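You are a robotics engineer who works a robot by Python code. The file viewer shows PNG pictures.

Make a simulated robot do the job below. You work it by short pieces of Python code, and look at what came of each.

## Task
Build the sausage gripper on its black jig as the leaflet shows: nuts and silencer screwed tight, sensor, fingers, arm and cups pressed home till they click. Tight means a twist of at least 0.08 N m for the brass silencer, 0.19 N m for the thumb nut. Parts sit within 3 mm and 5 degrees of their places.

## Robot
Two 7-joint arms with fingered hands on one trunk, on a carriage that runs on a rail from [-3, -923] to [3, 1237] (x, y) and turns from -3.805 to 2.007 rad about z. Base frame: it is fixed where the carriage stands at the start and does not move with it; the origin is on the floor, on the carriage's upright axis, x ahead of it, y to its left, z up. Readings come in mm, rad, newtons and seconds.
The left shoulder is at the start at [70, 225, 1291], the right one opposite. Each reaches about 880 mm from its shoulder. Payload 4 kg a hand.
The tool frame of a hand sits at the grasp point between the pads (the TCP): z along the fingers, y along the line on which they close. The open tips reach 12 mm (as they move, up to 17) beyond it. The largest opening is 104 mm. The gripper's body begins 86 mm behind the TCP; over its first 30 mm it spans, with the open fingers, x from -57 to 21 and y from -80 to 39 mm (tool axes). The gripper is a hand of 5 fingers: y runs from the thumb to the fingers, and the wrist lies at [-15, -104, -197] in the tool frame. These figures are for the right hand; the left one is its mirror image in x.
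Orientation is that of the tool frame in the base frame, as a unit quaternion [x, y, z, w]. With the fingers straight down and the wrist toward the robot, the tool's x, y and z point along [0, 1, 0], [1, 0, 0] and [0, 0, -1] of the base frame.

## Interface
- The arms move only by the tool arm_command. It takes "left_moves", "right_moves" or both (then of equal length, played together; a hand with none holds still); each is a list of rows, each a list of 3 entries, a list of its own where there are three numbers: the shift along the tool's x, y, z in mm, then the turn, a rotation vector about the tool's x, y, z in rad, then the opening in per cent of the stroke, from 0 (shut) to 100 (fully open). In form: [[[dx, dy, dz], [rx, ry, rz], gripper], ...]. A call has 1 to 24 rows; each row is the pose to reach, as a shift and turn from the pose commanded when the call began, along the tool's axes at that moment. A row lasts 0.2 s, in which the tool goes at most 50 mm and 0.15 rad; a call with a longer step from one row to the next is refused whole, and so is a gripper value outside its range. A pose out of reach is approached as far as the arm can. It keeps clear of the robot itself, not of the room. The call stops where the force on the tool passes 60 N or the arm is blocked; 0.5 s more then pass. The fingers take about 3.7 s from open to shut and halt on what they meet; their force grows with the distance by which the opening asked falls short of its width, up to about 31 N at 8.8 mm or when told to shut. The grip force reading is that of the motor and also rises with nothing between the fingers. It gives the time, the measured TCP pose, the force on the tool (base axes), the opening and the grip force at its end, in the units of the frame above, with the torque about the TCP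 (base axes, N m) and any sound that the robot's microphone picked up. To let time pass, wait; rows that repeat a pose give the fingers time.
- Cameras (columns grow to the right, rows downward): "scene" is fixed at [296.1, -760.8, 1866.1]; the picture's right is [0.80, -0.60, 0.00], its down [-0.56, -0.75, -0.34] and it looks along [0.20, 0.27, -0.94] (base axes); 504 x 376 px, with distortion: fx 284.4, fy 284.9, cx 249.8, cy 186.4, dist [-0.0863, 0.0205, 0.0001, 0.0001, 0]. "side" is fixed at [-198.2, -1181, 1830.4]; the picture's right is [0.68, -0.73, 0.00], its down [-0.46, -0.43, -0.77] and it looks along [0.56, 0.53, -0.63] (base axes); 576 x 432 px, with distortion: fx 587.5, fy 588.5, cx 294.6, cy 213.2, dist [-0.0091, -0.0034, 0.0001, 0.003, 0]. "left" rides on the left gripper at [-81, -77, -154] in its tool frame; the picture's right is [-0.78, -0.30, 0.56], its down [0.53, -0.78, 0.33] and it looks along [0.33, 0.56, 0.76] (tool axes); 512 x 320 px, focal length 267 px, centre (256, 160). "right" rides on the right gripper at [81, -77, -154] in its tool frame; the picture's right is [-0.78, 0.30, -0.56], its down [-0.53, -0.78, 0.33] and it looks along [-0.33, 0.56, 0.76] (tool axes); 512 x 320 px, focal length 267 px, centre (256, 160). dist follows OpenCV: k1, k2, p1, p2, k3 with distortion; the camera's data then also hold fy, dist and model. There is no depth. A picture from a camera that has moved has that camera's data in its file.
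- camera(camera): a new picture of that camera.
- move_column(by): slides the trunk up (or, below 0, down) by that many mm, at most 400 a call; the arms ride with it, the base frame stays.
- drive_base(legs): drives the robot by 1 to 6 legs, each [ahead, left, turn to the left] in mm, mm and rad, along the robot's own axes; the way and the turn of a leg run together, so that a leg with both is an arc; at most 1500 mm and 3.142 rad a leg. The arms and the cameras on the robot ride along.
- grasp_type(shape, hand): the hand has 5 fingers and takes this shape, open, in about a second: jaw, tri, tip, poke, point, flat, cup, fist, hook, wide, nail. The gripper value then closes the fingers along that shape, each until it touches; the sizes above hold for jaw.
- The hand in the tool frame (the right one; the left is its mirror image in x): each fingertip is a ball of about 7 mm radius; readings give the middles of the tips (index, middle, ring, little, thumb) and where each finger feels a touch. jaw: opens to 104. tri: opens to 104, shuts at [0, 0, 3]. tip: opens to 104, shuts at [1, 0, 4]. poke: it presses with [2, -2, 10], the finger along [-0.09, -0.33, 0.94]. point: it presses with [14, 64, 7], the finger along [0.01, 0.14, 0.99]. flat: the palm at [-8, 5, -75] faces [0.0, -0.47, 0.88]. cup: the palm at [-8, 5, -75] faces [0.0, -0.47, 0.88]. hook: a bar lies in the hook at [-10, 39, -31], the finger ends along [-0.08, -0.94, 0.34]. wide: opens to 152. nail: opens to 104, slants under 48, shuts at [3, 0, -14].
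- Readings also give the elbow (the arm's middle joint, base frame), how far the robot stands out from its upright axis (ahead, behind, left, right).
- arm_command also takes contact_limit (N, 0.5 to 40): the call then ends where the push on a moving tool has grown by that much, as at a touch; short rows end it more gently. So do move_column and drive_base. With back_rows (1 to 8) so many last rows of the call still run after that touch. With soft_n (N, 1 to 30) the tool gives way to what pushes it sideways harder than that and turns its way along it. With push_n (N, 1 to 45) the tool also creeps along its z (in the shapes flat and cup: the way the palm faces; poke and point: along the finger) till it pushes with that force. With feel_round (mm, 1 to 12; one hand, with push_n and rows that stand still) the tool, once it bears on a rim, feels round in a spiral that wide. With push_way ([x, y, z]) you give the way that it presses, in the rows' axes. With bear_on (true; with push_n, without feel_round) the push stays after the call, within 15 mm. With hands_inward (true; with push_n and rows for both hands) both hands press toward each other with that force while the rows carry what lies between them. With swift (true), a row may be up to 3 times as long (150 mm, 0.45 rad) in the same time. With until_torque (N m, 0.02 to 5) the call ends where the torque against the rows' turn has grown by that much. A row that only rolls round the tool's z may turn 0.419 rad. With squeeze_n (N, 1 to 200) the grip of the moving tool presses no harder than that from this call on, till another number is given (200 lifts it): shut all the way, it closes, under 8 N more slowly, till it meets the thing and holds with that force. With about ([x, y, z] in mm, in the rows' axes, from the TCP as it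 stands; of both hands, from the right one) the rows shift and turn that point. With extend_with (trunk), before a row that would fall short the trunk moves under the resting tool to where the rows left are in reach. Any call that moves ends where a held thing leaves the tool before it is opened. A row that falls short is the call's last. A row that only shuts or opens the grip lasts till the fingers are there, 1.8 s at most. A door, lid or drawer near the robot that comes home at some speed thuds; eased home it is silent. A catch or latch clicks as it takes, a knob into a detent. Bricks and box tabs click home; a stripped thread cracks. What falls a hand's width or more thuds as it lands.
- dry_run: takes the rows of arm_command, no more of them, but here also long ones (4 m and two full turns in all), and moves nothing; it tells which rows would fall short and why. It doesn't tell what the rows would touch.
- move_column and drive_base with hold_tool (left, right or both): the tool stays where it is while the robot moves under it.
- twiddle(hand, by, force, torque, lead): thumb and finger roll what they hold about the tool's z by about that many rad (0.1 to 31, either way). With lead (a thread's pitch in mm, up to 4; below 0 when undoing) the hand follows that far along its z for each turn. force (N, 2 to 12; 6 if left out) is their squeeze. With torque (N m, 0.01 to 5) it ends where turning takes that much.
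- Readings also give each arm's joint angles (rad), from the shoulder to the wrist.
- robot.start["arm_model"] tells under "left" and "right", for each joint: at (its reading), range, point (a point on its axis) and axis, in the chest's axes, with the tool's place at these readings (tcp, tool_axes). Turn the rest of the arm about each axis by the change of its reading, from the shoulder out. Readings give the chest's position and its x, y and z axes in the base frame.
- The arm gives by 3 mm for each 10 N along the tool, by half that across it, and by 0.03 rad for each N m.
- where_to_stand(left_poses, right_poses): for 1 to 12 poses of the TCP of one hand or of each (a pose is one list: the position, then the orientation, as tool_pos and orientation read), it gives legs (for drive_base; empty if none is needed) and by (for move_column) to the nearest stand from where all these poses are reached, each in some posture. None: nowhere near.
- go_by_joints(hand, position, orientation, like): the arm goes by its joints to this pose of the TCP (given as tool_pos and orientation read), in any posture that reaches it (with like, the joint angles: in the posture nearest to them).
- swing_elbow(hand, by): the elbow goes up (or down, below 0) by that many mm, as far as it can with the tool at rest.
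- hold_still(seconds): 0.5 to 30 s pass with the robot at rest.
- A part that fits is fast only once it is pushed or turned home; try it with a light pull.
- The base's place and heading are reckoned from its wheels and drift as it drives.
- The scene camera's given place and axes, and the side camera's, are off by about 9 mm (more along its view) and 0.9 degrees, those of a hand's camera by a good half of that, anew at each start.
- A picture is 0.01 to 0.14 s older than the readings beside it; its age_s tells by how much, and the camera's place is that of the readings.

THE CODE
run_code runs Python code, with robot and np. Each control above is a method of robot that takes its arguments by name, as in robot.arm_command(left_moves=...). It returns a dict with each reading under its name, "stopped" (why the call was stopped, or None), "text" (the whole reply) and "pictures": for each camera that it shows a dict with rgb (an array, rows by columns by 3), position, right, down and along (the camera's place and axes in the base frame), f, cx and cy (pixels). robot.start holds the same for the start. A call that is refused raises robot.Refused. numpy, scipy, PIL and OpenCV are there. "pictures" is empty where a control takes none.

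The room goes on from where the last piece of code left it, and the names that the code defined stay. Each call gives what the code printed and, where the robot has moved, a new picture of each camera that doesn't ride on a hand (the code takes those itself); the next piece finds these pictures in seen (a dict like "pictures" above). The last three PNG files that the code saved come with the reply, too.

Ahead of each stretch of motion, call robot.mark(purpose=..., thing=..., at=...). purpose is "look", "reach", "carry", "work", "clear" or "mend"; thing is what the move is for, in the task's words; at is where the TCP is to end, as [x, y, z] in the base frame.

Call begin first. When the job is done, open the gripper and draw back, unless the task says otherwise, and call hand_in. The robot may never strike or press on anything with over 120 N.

Request:
begin()

```text
The code runs in /workdir/runs/start0.
time: 0.0
left_tool_pos: [615.5, -111.2, 1175.8]
left_orientation: [0.708, 0.706, -0.001, 0.0]
left_force: [0.3, -0.4, 0.4]
left_moment: [0.01, 0.03, 0.0]
left_opening: 103.7
left_grip_force: 0.0
left_shape: jaw
left_fingertips: [[-6.3, 58.0, 2.8], [11.8, 59.3, 3.4], [27.9, 60.2, -0.3], [43.4, 57.4, -19.4], [0.0, -58.8, 2.2]]
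left_joint angles: [1.395, -0.094, -1.056, 1.292, 0.604, -1.751, 1.061]
left_elbow: [401.2, 174.9, 1243.5]
right_tool_pos: [192.8, -596.0, 1112.5]
right_orientation: [0.707, 0.707, 0.0, 0.0]
right_force: [-0.6, -0.3, -0.5]
right_moment: [-0.01, -0.02, -0.03]
right_opening: 103.8
right_grip_force: 0.0
right_shape: jaw
right_fingertips: [[5.7, 57.6, 2.8], [-10.9, 58.7, 4.2], [-28.2, 59.1, -0.1], [-43.5, 57.1, -19.3], [-0.3, -59.3, 1.5]]
right_joint angles: [-0.799, 0.675, 1.573, 2.016, 1.517, -1.686, -0.454]
right_elbow: [-112.1, -454.1, 1113.7]
trunk travel left (down, up): [-786.0, 154.0]
robot x, y, heading: [0.0, 1.7, 0.004]
stands out: [691.0, 228.0, 1458.0, 1143.0]
chest position: [0.9, 1.4, 1291.4]
chest axes: [[1.0, 0.0, 0.0], [0.0, 1.0, 0.0], [0.0, 0.0, 1.0]]
at 0 s; pictures: scene, side
```

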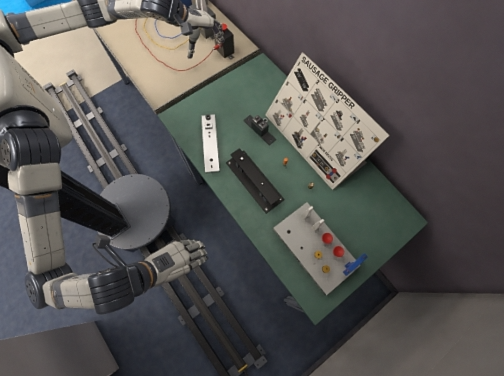

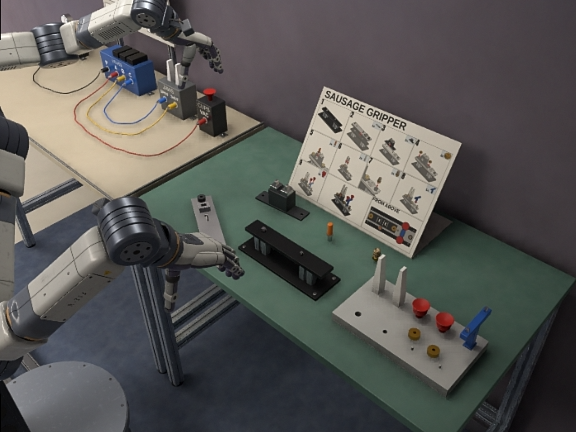

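```python
import numpy as np, cv2
from PIL import Image
s=robot.start
print(s.keys())
for k,v in s['pictures'].items():
    print(k,{a:(b if a!='rgb' else b.shape) for a,b in v.items()})
print(s['arm_model'])
def save(img,name,box=None,k=1):
    if box: img=img[box[1]:box[3],box[0]:box[2]]
    img=cv2.resize(np.ascontiguousarray(img),None,fx=k,fy=k,interpolation=cv2.INTER_CUBIC)
    Image.fromarray(img).save(name)
save(s['pictures']['side']['rgb'],'a.png',(280,75,470,265),6)
save(s['pictures']['side']['rgb'],'b.png',(170,170,510,400),4)
save(s['pictures']['scene']['rgb'],'c.png',(180,40,420,310),5)
```

```text
dict_keys(['stopped', 'text', 'time', 'left_tool_pos', 'left_orientation', 'left_force', 'left_moment', 'left_opening', 'left_grip_force', 'left_shape', 'left_fingertips', 'left_joint angles', 'left_elbow', 'right_tool_pos', 'right_orientation', 'right_force', 'right_moment', 'right_opening', 'right_grip_force', 'right_shape', 'right_fingertips', 'right_joint angles', 'right_elbow', 'trunk travel left (down, up)', 'robot x, y, heading', 'stands out', 'chest position', 'chest axes', 'pictures', 'arm_model'])
scene {'position': array([ 296.1, -760.8, 1866.1]), 'right': array([ 0.8016, -0.5978,  0.    ]), 'down': array([-0.5619, -0.7535, -0.3414]), 'along': array([ 0.2041,  0.2737, -0.9399]), 'f': 284.4, 'cx': 249.8, 'cy': 186.4, 'fy': 284.9, 'dist': array([-0.0863,  0.0205,  0.0001,  0.0001,  0.    ]), 'model': 'radial', 'age_s': 0.021, 'rgb': (376, 504, 3)}
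right {'position': array([ 117.1, -512.9, 1267.3]), 'right': array([ 0.2966, -0.7752,  0.5578]), 'down': array([-0.7761, -0.536 , -0.3323]), 'along': array([ 0.5566, -0.3343, -0.7606]), 'f': 266.9, 'cx': 256.0, 'cy': 160.0, 'age_s': 0.038, 'rgb': (320, 512, 3)}
left {'position': array([ 538.8, -192.4, 1330.7]), 'right': array([-0.2964, -0.776 , -0.5567]), 'down': array([-0.7763,  0.5352, -0.3328]), 'along': array([ 0.5563,  0.3335, -0.7612]), 'f': 266.9, 'cx': 256.0, 'cy': 160.0, 'age_s': 0.04, 'rgb': (320, 512, 3)}
side {'position': array([ -198.2, -1181. ,  1830.4]), 'right': array([ 0.6832, -0.7303,  0.    ]), 'down': array([-0.4629, -0.4331, -0.7734]), 'along': array([ 0.5648,  0.5284, -0.6339]), 'f': 587.5, 'cx': 294.6, 'cy': 213.2, 'fy': 588.5, 'dist': array([-0.0091, -0.0034,  0.0001,  0.003 ,  0.    ]), 'model': 'radial', 'age_s': 0.019, 'rgb': (432, 576, 3)}
{'left': {'at': [1.39417, -0.09372, -1.05627, 1.29137, 0.60353, -1.74987, 1.06099], 'range': [[-1.15192, 2.96706], [-0.40143, 2.56563], [-2.56563, 2.56563], [0.03491, 2.51327], [-2.86234, 2.86234], [-2.00713, 2.00713], [-3.00197, 3.00197]], 'point': [[70.0, 155.0, 0.0], [70.0, 225.0, 0.0], [169.9, 215.4, -17.8], [403.3, 175.8, -49.5], [450.4, 90.9, -11.5], [510.6, -96.0, 82.4], [543.7, -96.0, 38.4]], 'axis': [[0.0, -1.0, 0.0], [0.1758, 0.0, 0.9844], [-0.9801, 0.0936, 0.175], [-0.1983, -0.49, -0.8488], [-0.2764, 0.8589, -0.4312], [-0.6971, -0.488, -0.5253], [-0.6018, -0.0001, 0.7987]], 'slides': [False, False, False, False, False, False, False], 'tcp': [615.0, -111.0, -114.9], 'tool_axes': [[-0.0001, 1.0, 0.0001], [1.0, 0.0001, 0.0], [0.0, 0.0001, -1.0]]}, 'right': {'at': [-0.79919, 0.67579, 1.57237, 2.01516, 1.51634, -1.68546, -0.45396], 'range': [[-1.15192, 2.96706], [-0.40143, 2.56563], [-2.56563, 2.56563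], [0.03491, 2.51327], [-2.86234, 2.86234], [-2.00713, 2.00713], [-3.00197, 3.00197]], 'point': [[70.0, -155.0, 0.0], [70.0, -225.0, 0.0], [12.9, -288.8, -55.5], [-111.2, -453.3, -176.3], [-51.5, -515.9, -117.9], [88.7, -610.7, 18.9], [121.8, -610.7, -25.1]], 'axis': [[0.0, -1.0, 0.0], [-0.6973, 0.0, 0.7167], [-0.5592, -0.6255, -0.5441], [-0.698, 0.0012, 0.7161], [0.6442, -0.4357, 0.6287], [-0.3502, -0.8987, -0.264], [0.6018, 0.0, -0.7986]], 'slides': [False, False, False, False, False, False, False], 'tcp': [193.1, -595.7, -178.4], 'tool_axes': [[0.0001, 1.0, 0.0001], [1.0, -0.0001, 0.0], [0.0, 0.0001, -1.0]]}}
at 0 s; pictures: a.png, b.png, c.png
```

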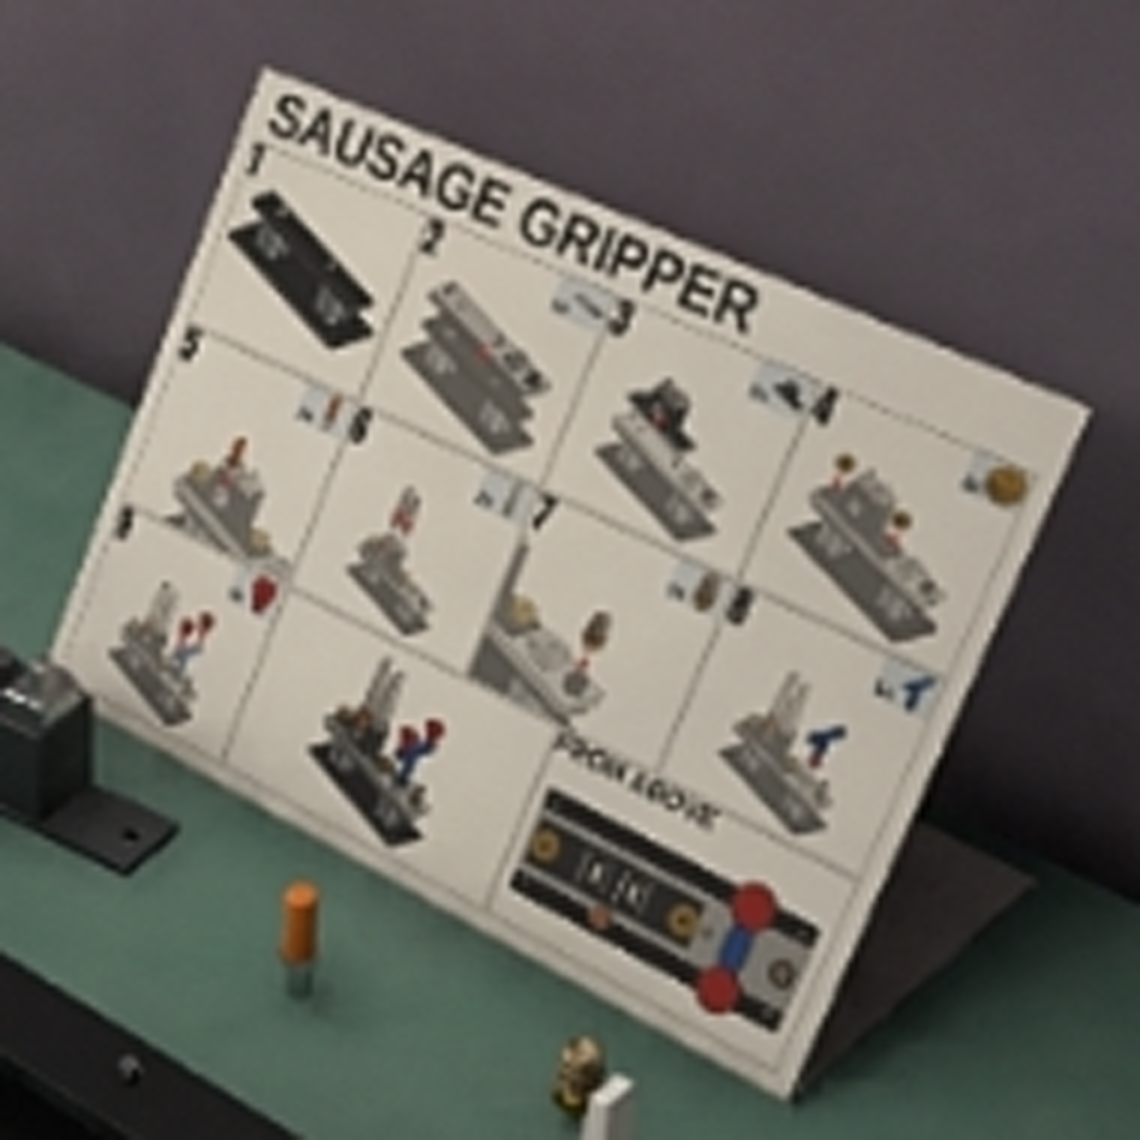

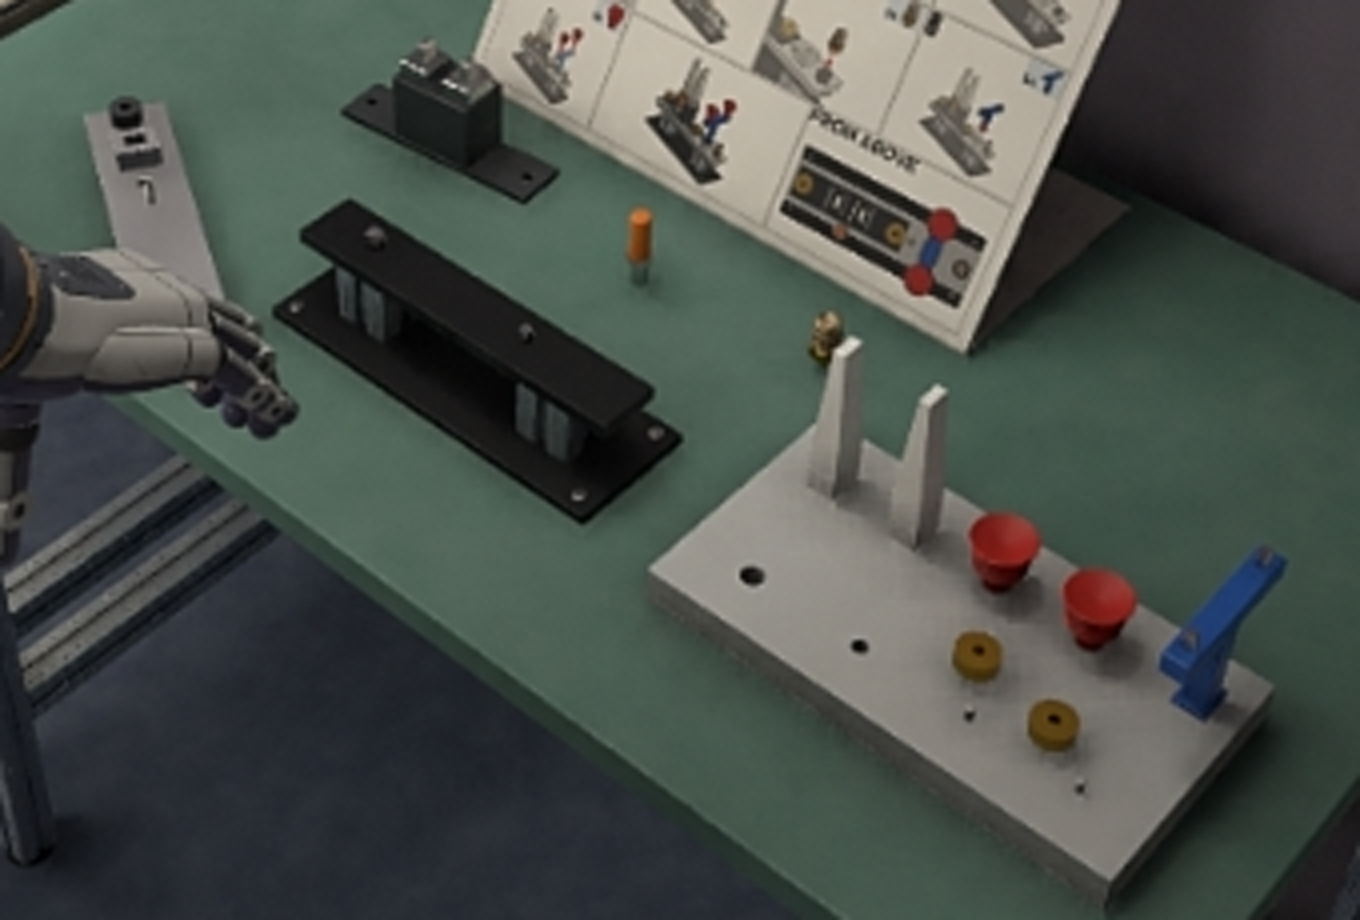

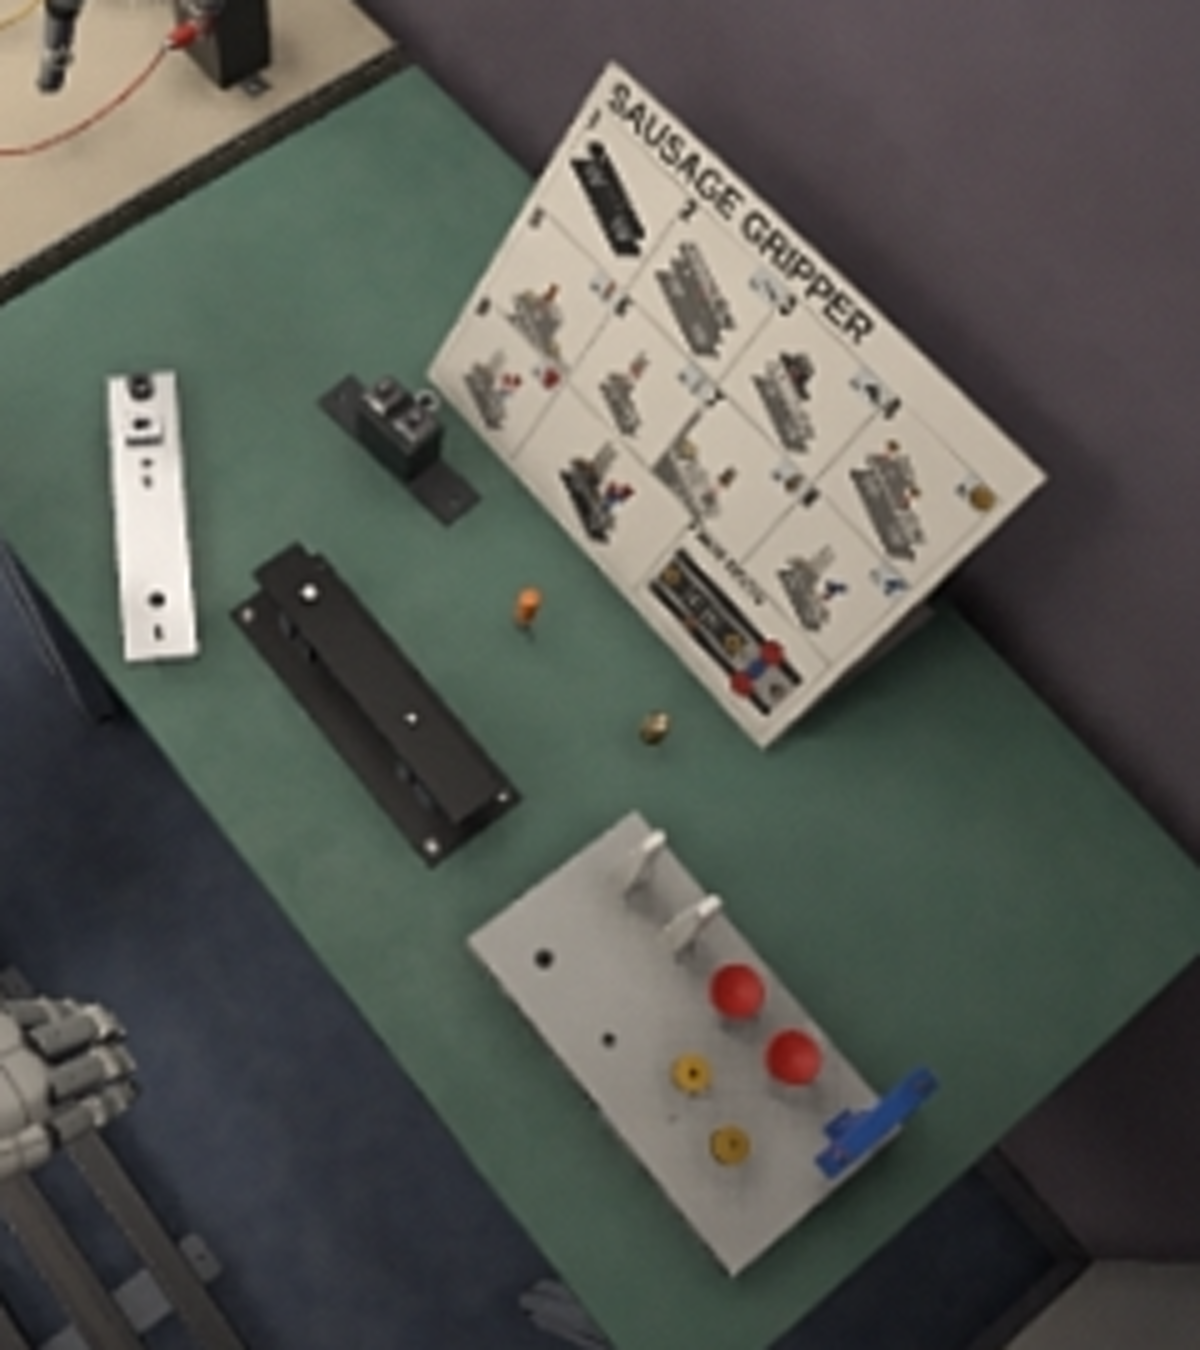

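```python
from scipy.spatial.transform import Rotation as Rot, Slerp
from scipy.optimize import least_squares
P0=s['pictures']
def Kd(c):
    K=np.array([[c['f'],0,c['cx']],[0,c.get('fy',c['f']),c['cy']],[0,0,1.]])
    return K,np.array(c.get('dist',np.zeros(5)),float)
def Rc(c): return np.array([c['right'],c['down'],c['along']]).T
def ray(c,uv):
    K,d=Kd(c)
    p=cv2.undistortPoints(np.array([[uv]],float),K,d)[0,0]
    v=Rc(c)@np.array([p[0],p[1],1.]); return np.array(c['position'],float),v/np.linalg.norm(v)
def proj(c,X):
    K,d=Kd(c); X=np.atleast_2d(np.array(X,float))
    Xc=(X-c['position'])@Rc(c)
    uv,_=cv2.projectPoints(Xc,np.zeros(3),np.zeros(3),K,d); return uv[:,0,:]
def onz(c,uv,z):
    o,v=ray(c,uv); return o+v*(z-o[2])/v[2]
def tri(obs):
    A=np.zeros((3,3));b=np.zeros(3);rs=[]
    for c,uv in obs:
        o,v=ray(c,uv);M=np.eye(3)-np.outer(v,v);A+=M;b+=M@o;rs.append((o,M))
    X=np.linalg.solve(A,b); return X,[round(float(np.linalg.norm(M@(X-o))),1) for o,M in rs]
np.set_printoptions(precision=3,suppress=True,linewidth=160)
def un(p,box,k): return ((p[0]+.5)/k-.5+box[0],(p[1]+.5)/k-.5+box[1])
pairs={'jigpin1':((374,235),(310,592)),'jigpin2':((526,331),(411,718)),'jigbase_nr':((583,520),(433,866)),'jigbase_fr':((682,438),(522,797)),'jigbase_nl':((273,312),(230,611)),
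'tray_nl':((649,570),(468,941)),'tray_nr':((1109,879),(734,1276)),'trayhole1':((752,575),(544,958)),'trayhole2':((859,646),(608,1040)),'nut1':((978,650),(692,1073)),'nut2':((1053,719),(732,1144)),
'cup1':((1004,538),(738,990)),'cup2':((1099,595),(795,1057)),'sensor_top':((641,213),(531,594)),'sil_top':((828,318),(658,720)),'plate_fl':((84,113),(108,376)),'plate_fr':((163,104),(174,372)),'leaf_br':((968,350),(765,748)),'mod_hole2':((527,176),(452,502)),'mod_c':((524,201),(449,526)),'f1top':((848,343),(657,836)),'f2top':((934,392),(711,902)),'armpin1':((1189,636),(833,1162)),'armpin2':((1264,553),(926,1079))}
for n,(a,b) in pairs.items():
    print(n,*tri([(P0['side'],un(a,(170,170),4)),(P0['scene'],un(b,(180,40),5))]))
save(P0['right']['rgb'],'a.png',None,2.5)
save(P0['left']['rgb'],'b.png',None,2)
```

```text
jigpin1 [ 558.811 -360.538  869.459] [3.2, 3.2]
jigpin2 [ 557.901 -490.271  870.91 ] [3.4, 3.4]
jigbase_nr [ 513.754 -577.967  806.714] [2.3, 2.3]
jigbase_fr [ 604.463 -576.35   805.522] [3.3, 3.3]
jigbase_nl [ 514.084 -308.518  801.813] [4.1, 4.1]
tray_nl [ 495.088 -642.617  829.263] [2.5, 2.5]
tray_nr [ 496.023 -937.86   832.261] [1.6, 1.6]
trayhole1 [ 532.437 -686.095  827.809] [2.5, 2.5]
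trayhole2 [ 531.122 -760.513  829.857] [2.3, 2.3]
nut1 [ 560.519 -814.636  845.426] [2.3, 2.3]
nut2 [ 550.65  -868.516  844.267] [1.6, 1.6]
cup1 [ 619.082 -789.229  866.174] [1.8, 1.8]
cup2 [ 619.793 -848.751  866.194] [1.6, 1.6]
sensor_top [ 700.034 -460.224  857.316] [3.0, 3.0]
sil_top [ 718.262 -597.035  840.016] [3.1, 3.1]
plate_fl [556.393 -64.395 811.558] [5.3, 5.3]
plate_fr [606.606 -91.263 805.063] [4.8, 4.8]
leaf_br [ 784.257 -660.739  808.235] [2.6, 2.6]
mod_hole2 [ 720.901 -340.639  808.704] [4.3, 4.3]
mod_c [ 706.223 -353.473  802.547] [2.8, 2.8]
f1top [ 622.093 -674.687  935.644] [1.4, 1.4]
f2top [ 621.096 -731.913  937.077] [1.8, 1.8]
armpin1 [ 578.806 -911.839  920.452] [4.5, 4.5]
armpin2 [ 667.439 -910.224  907.456] [1.3, 1.3]
at 0 s; pictures: a.png, b.png
```

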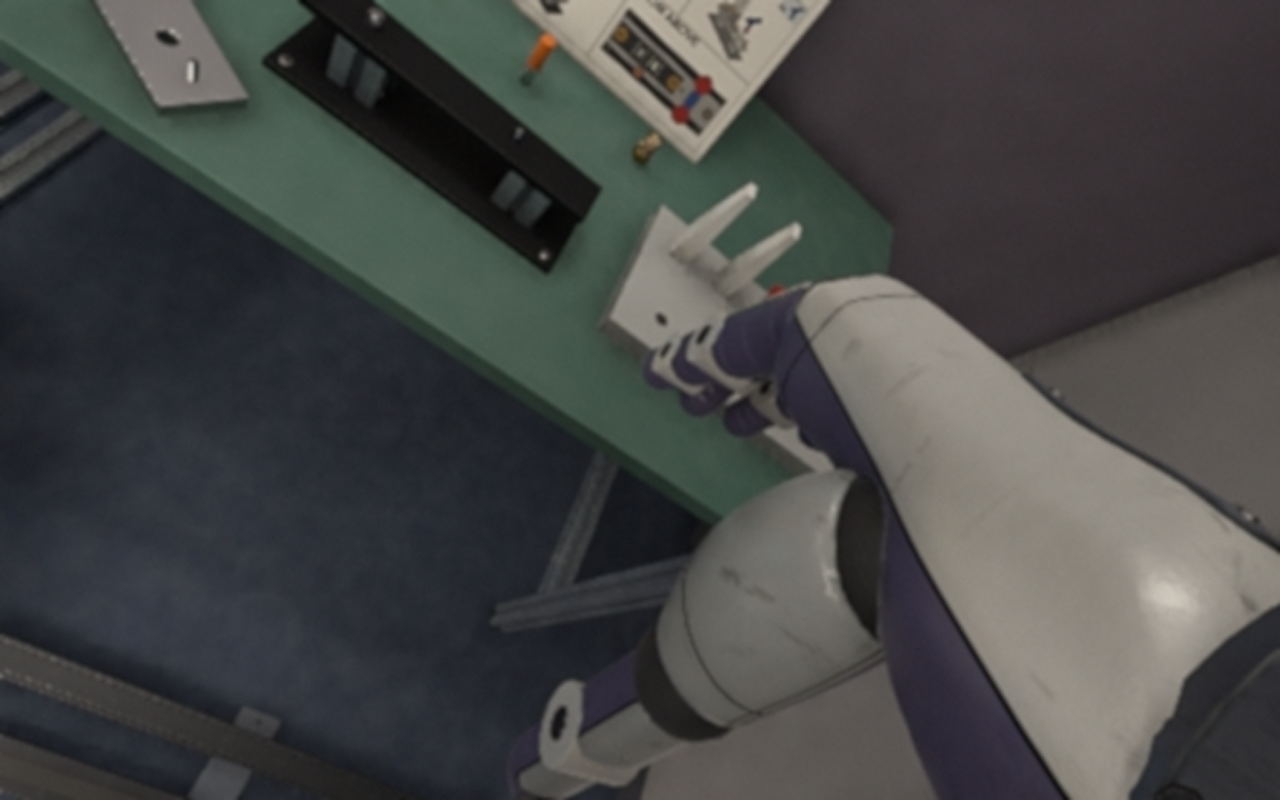

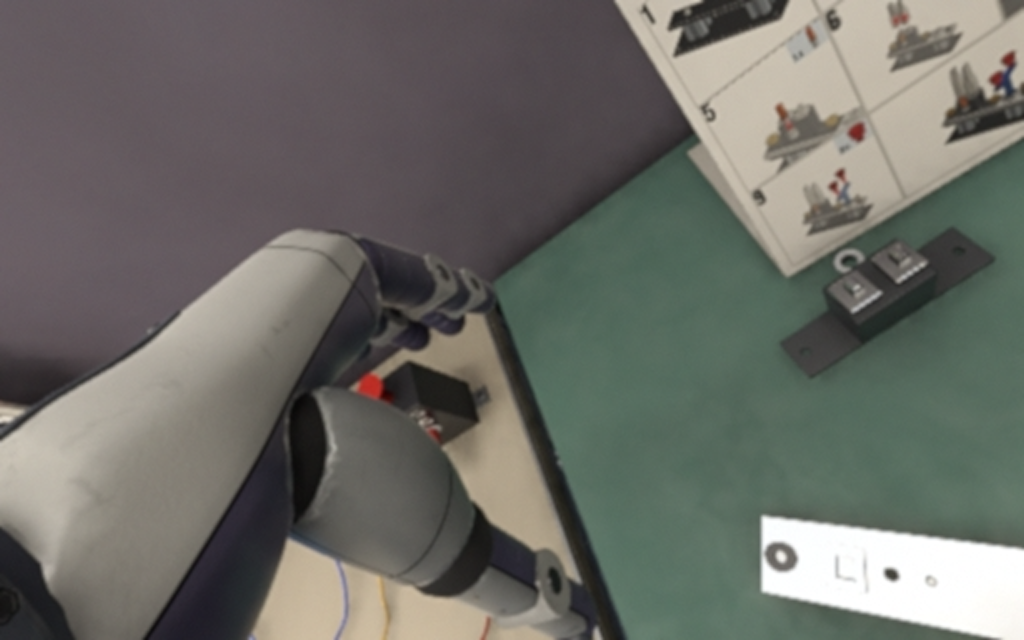

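```python
import time
t0=time.time()
ims=[robot.camera(camera='side') for i in range(6)]
print(time.time()-t0, ims[0].keys()); print(ims[0]['text'])
A=np.array([i['pictures']['side']['rgb'] for i in ims]).astype(float)
print(A.std(0).mean())
avg=A.mean(0).astype(np.uint8)
src=np.float32([un(p,(280,75),6) for p in [(265,66),(1093,409),(793,1100),(28,700)]])
dst=np.float32([(0,0),(1400,0),(1400,1000),(0,1000)])
H=cv2.getPerspectiveTransform(src,dst)
Image.fromarray(cv2.warpPerspective(avg,H,(1400,1000),flags=cv2.INTER_LANCZOS4)).save('a.png')
save(avg,'b.png',(360,240,500,370),9)
save(avg,'c.png',(180,170,350,310),8)
```

```text
3.2923877239227295 dict_keys(['stopped', 'text', 'taken', 'pictures'])
taken
0.6672877193956502
at 0 s; pictures: a.png, b.png, c.png
```

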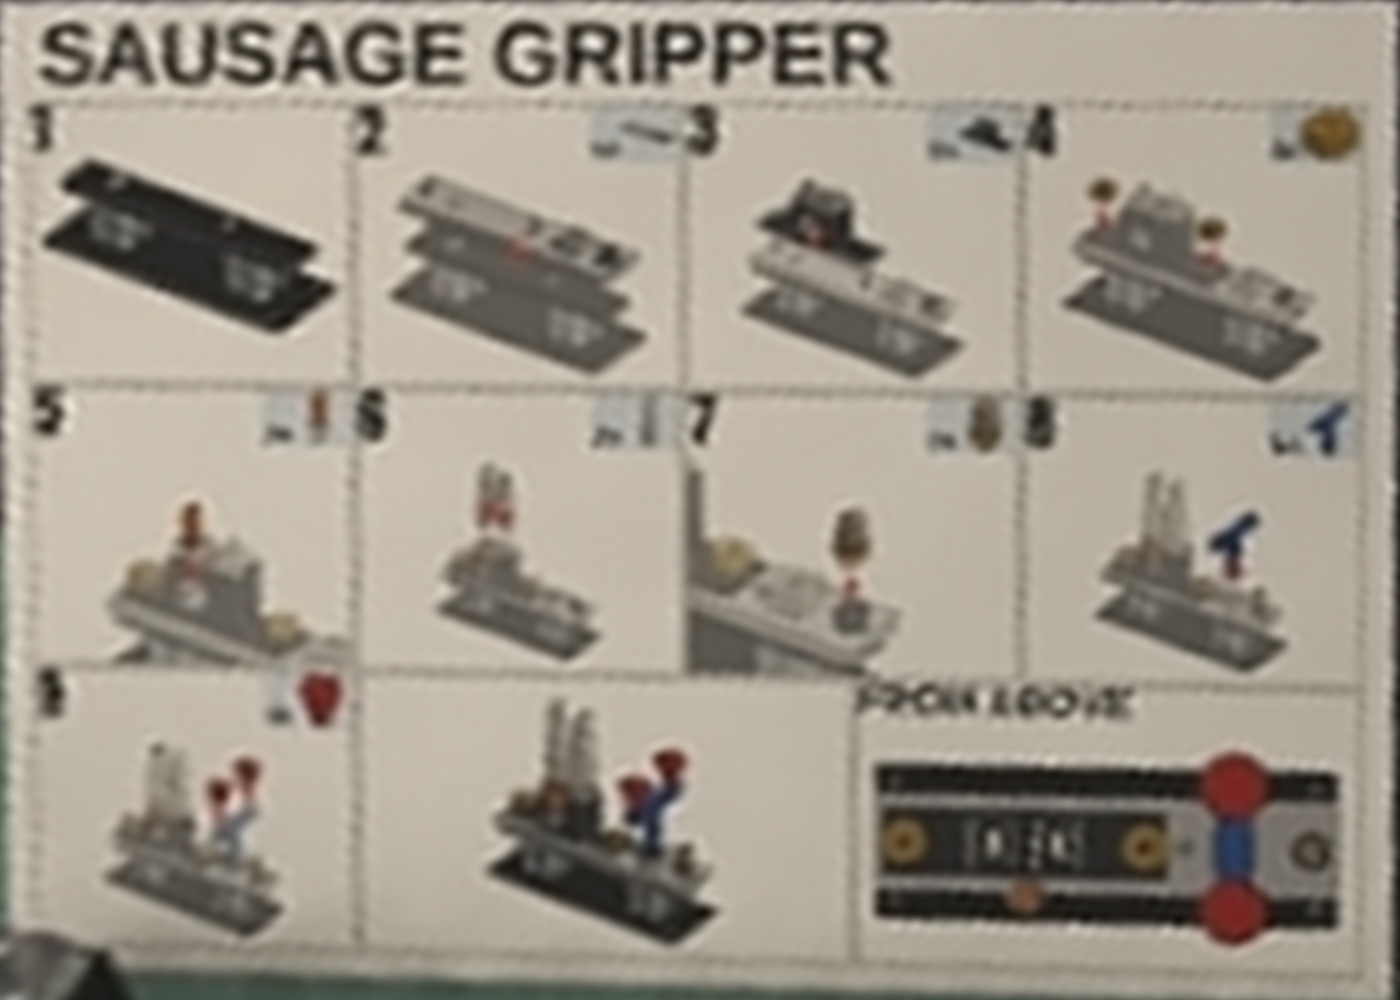

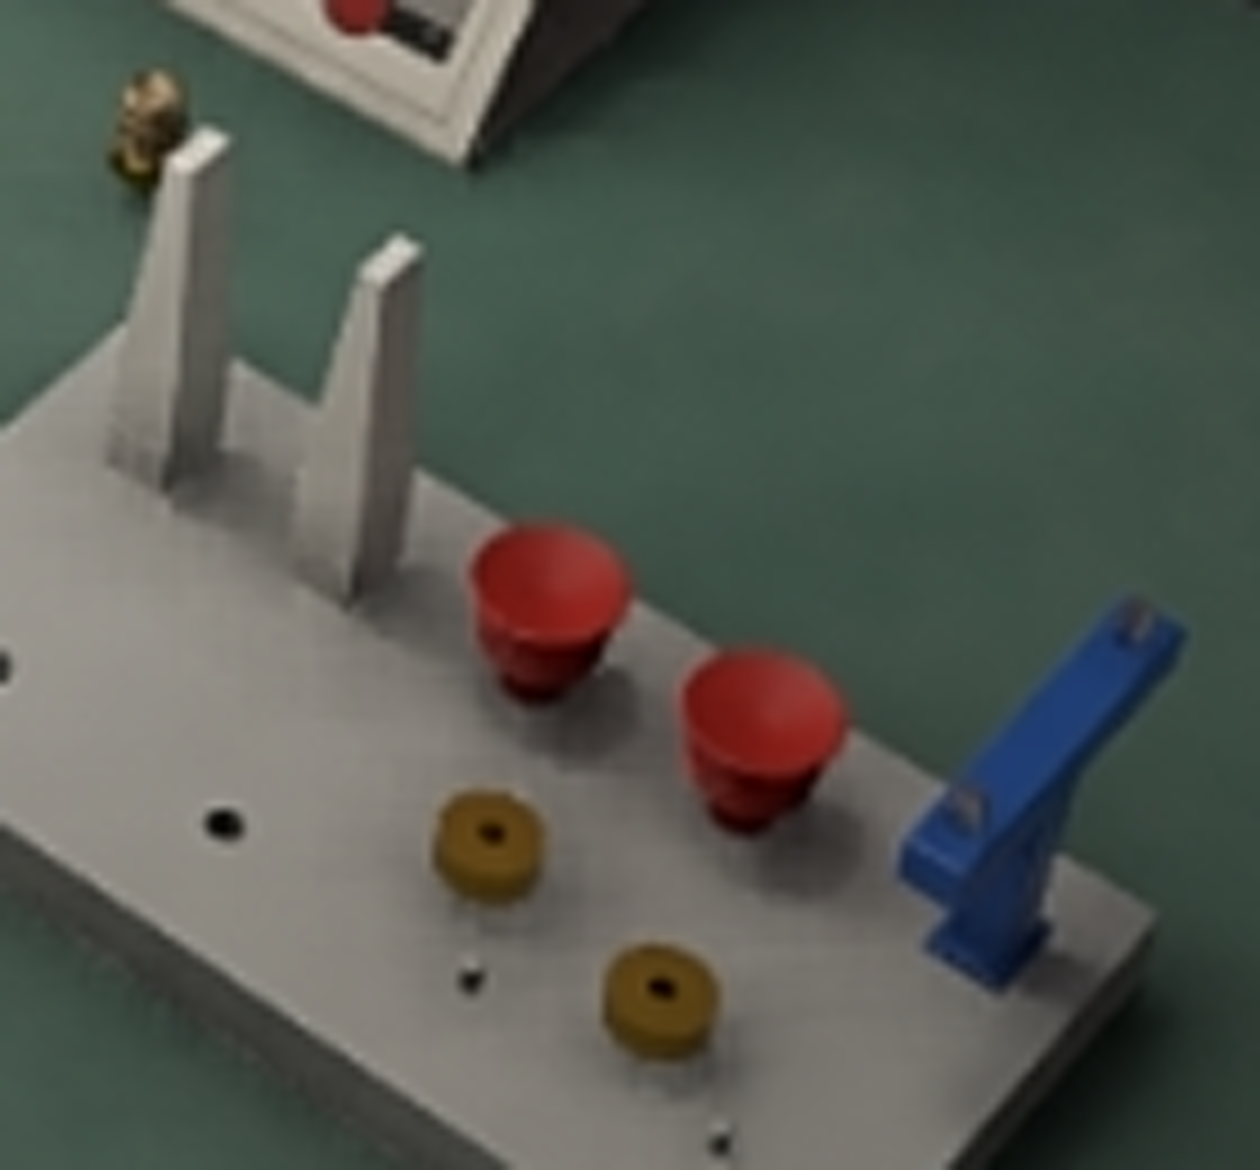

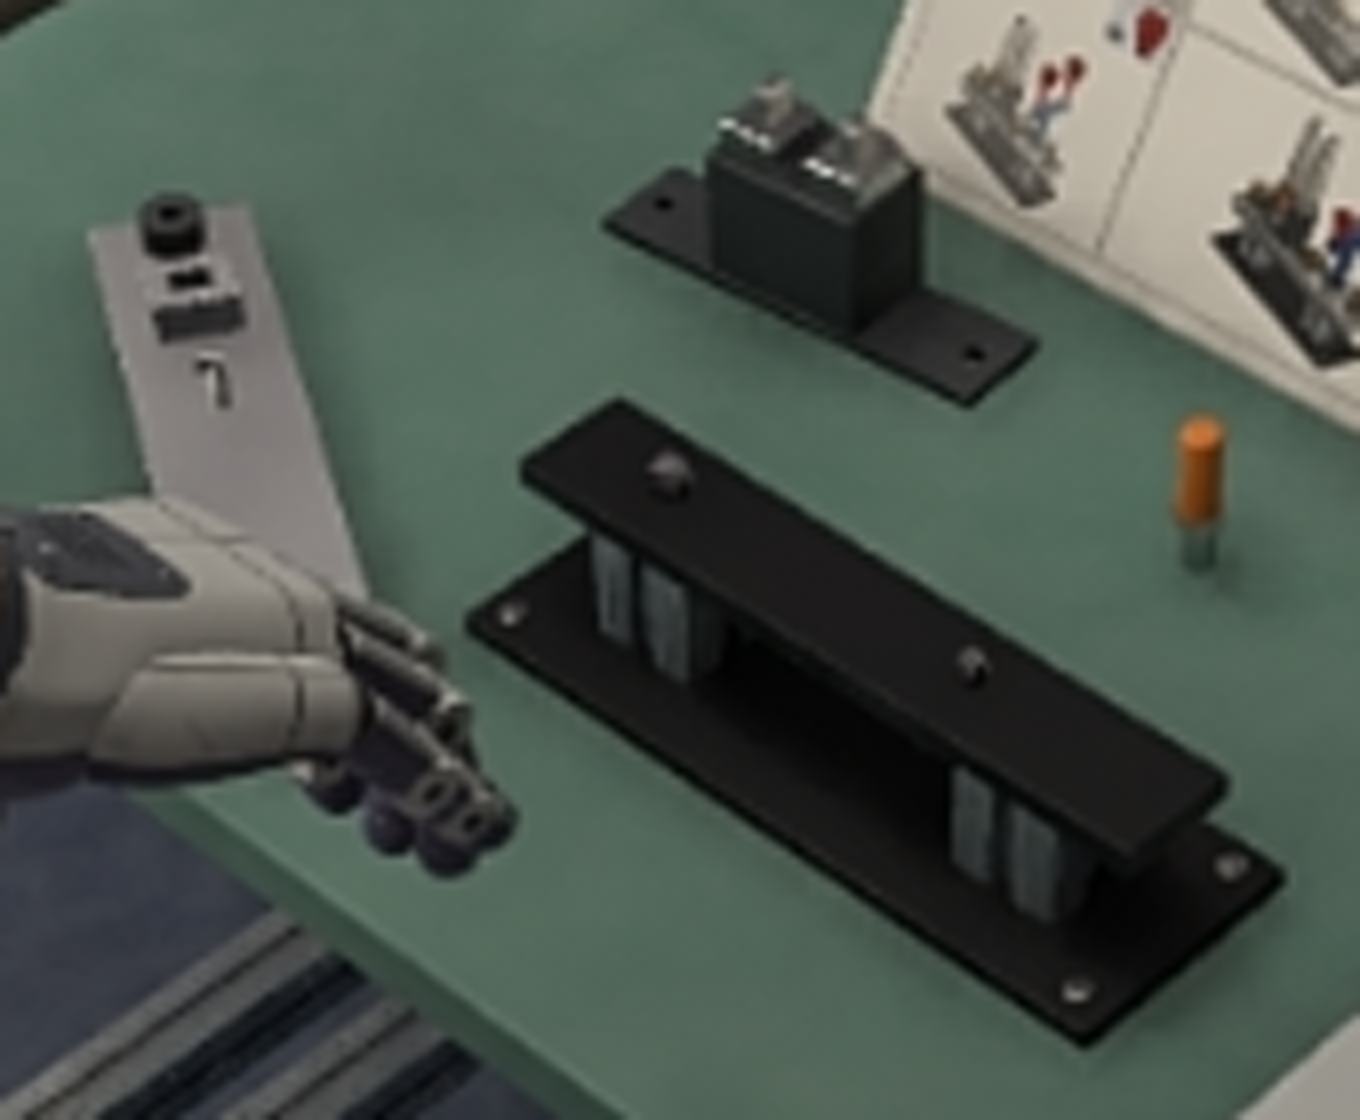

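```python
AM=s['arm_model']
def fk(hand,q,pts=False):
    m=AM[hand];R=np.eye(3);t=np.zeros(3);P=[]
    for i in range(7):
        p=np.array(m['point'][i]);a=np.array(m['axis'][i]);a=a/np.linalg.norm(a)
        P.append(R@p+t)
        Ri=cv2.Rodrigues(a*(q[i]-m['at'][i]))[0]
        t=R@(p-Ri@p)+t;R=R@Ri
    pos=R@np.array(m['tcp'])+t;Rt=R@np.array(m['tool_axes']).T
    return (pos,Rt,np.array(P)) if pts else (pos,Rt)
def Rz(d): return Rot.from_euler('z',d,degrees=True).as_matrix()
RD=np.array([[0,1,0],[1,0,0],[0,0,-1.]]).T
def Rh(h): return Rz(h)@RD
def ik(hand,pos,R,base=(0,0,1291),q0=None,w=3):
    B=Rz(base[1]);p=B.T@(np.array(pos,float)-np.array([0,base[0],base[2]]));Rr=B.T@R
    rg=np.array(AM[hand]['range']);q0=np.array(AM[hand]['at'] if q0 is None else q0)
    def f(q):
        a,b=fk(hand,q)
        return np.r_[a-p,300*Rot.from_matrix(b@Rr.T).as_rotvec(),w*(q-q0)]
    r=least_squares(f,np.clip(q0,rg[:,0]+.06,rg[:,1]-.06),bounds=(rg[:,0]+.05,rg[:,1]-.05))
    return r.x,np.linalg.norm(r.fun[:6])
def grid(c,name,box,k,step=10,marks=None,gain=1.0,ret=False):
    img=c['rgb'] if isinstance(c,dict) else c
    box=[int(round(b)) for b in box]
    M=np.float32([[k,0,-box[0]*k],[0,k,-box[1]*k]])
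    im=cv2.warpAffine(np.ascontiguousarray(img),M,(int((box[2]-box[0])*k),int((box[3]-box[1])*k)),flags=cv2.INTER_CUBIC)
    if gain!=1: im=(255*(im/255.)**(1/gain)).astype(np.uint8)
    if step:
        for u in range(-(-box[0]//step)*step,box[2],step):
            x=int((u-box[0])*k);cv2.line(im,(x,0),(x,8),(255,255,0),1);cv2.putText(im,str(u),(x+2,20),0,.4,(255,255,0),1)
        for v in range(-(-box[1]//step)*step,box[3],step):
            y=int((v-box[1])*k);cv2.line(im,(0,y),(8,y),(255,255,0),1);cv2.putText(im,str(v),(10,y+4),0,.4,(255,255,0),1)
    for m in (marks or []):
        m=np.atleast_2d(m);pp=np.round((m-box[:2])*k*16).astype(np.int32)
        if len(m)==1: cv2.drawMarker(im,tuple(int(round(a/16)) for a in pp[0]),(255,0,255),cv2.MARKER_CROSS,9,1)
        else: cv2.polylines(im,[pp],False,(0,255,255),1,cv2.LINE_AA,4)
    if ret: return im
    Image.fromarray(im).save(name)
def snap(cam,n=2):
    ps=[robot.camera(camera=cam)['pictures'][cam] for i in range(n)]
    c=dict(ps[0]);c['rgb']=np.round(np.mean([p['rgb'] for p in ps],0)).astype(np.uint8);return c
V={}
V['side0']=dict(P0['side']);V['side0']['rgb']=avg
V['scene0']=snap('scene',4);V['L0']=snap('left',4);V['R0']=snap('right',4)
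print(V['L0']['position'],V['R0']['position'])
grid(V['L0'],'a.png',(370,90,512,320),6)
grid(V['R0'],'b.png',(20,0,300,140),5,gain=1.3)
grid(V['scene0'],'c.png',(195,105,325,220),10,gain=1.2)
```

```text
[ 538.8 -192.4 1330.7] [ 117.1 -512.9 1267.3]
at 0 s; pictures: a.png, b.png, c.png
```

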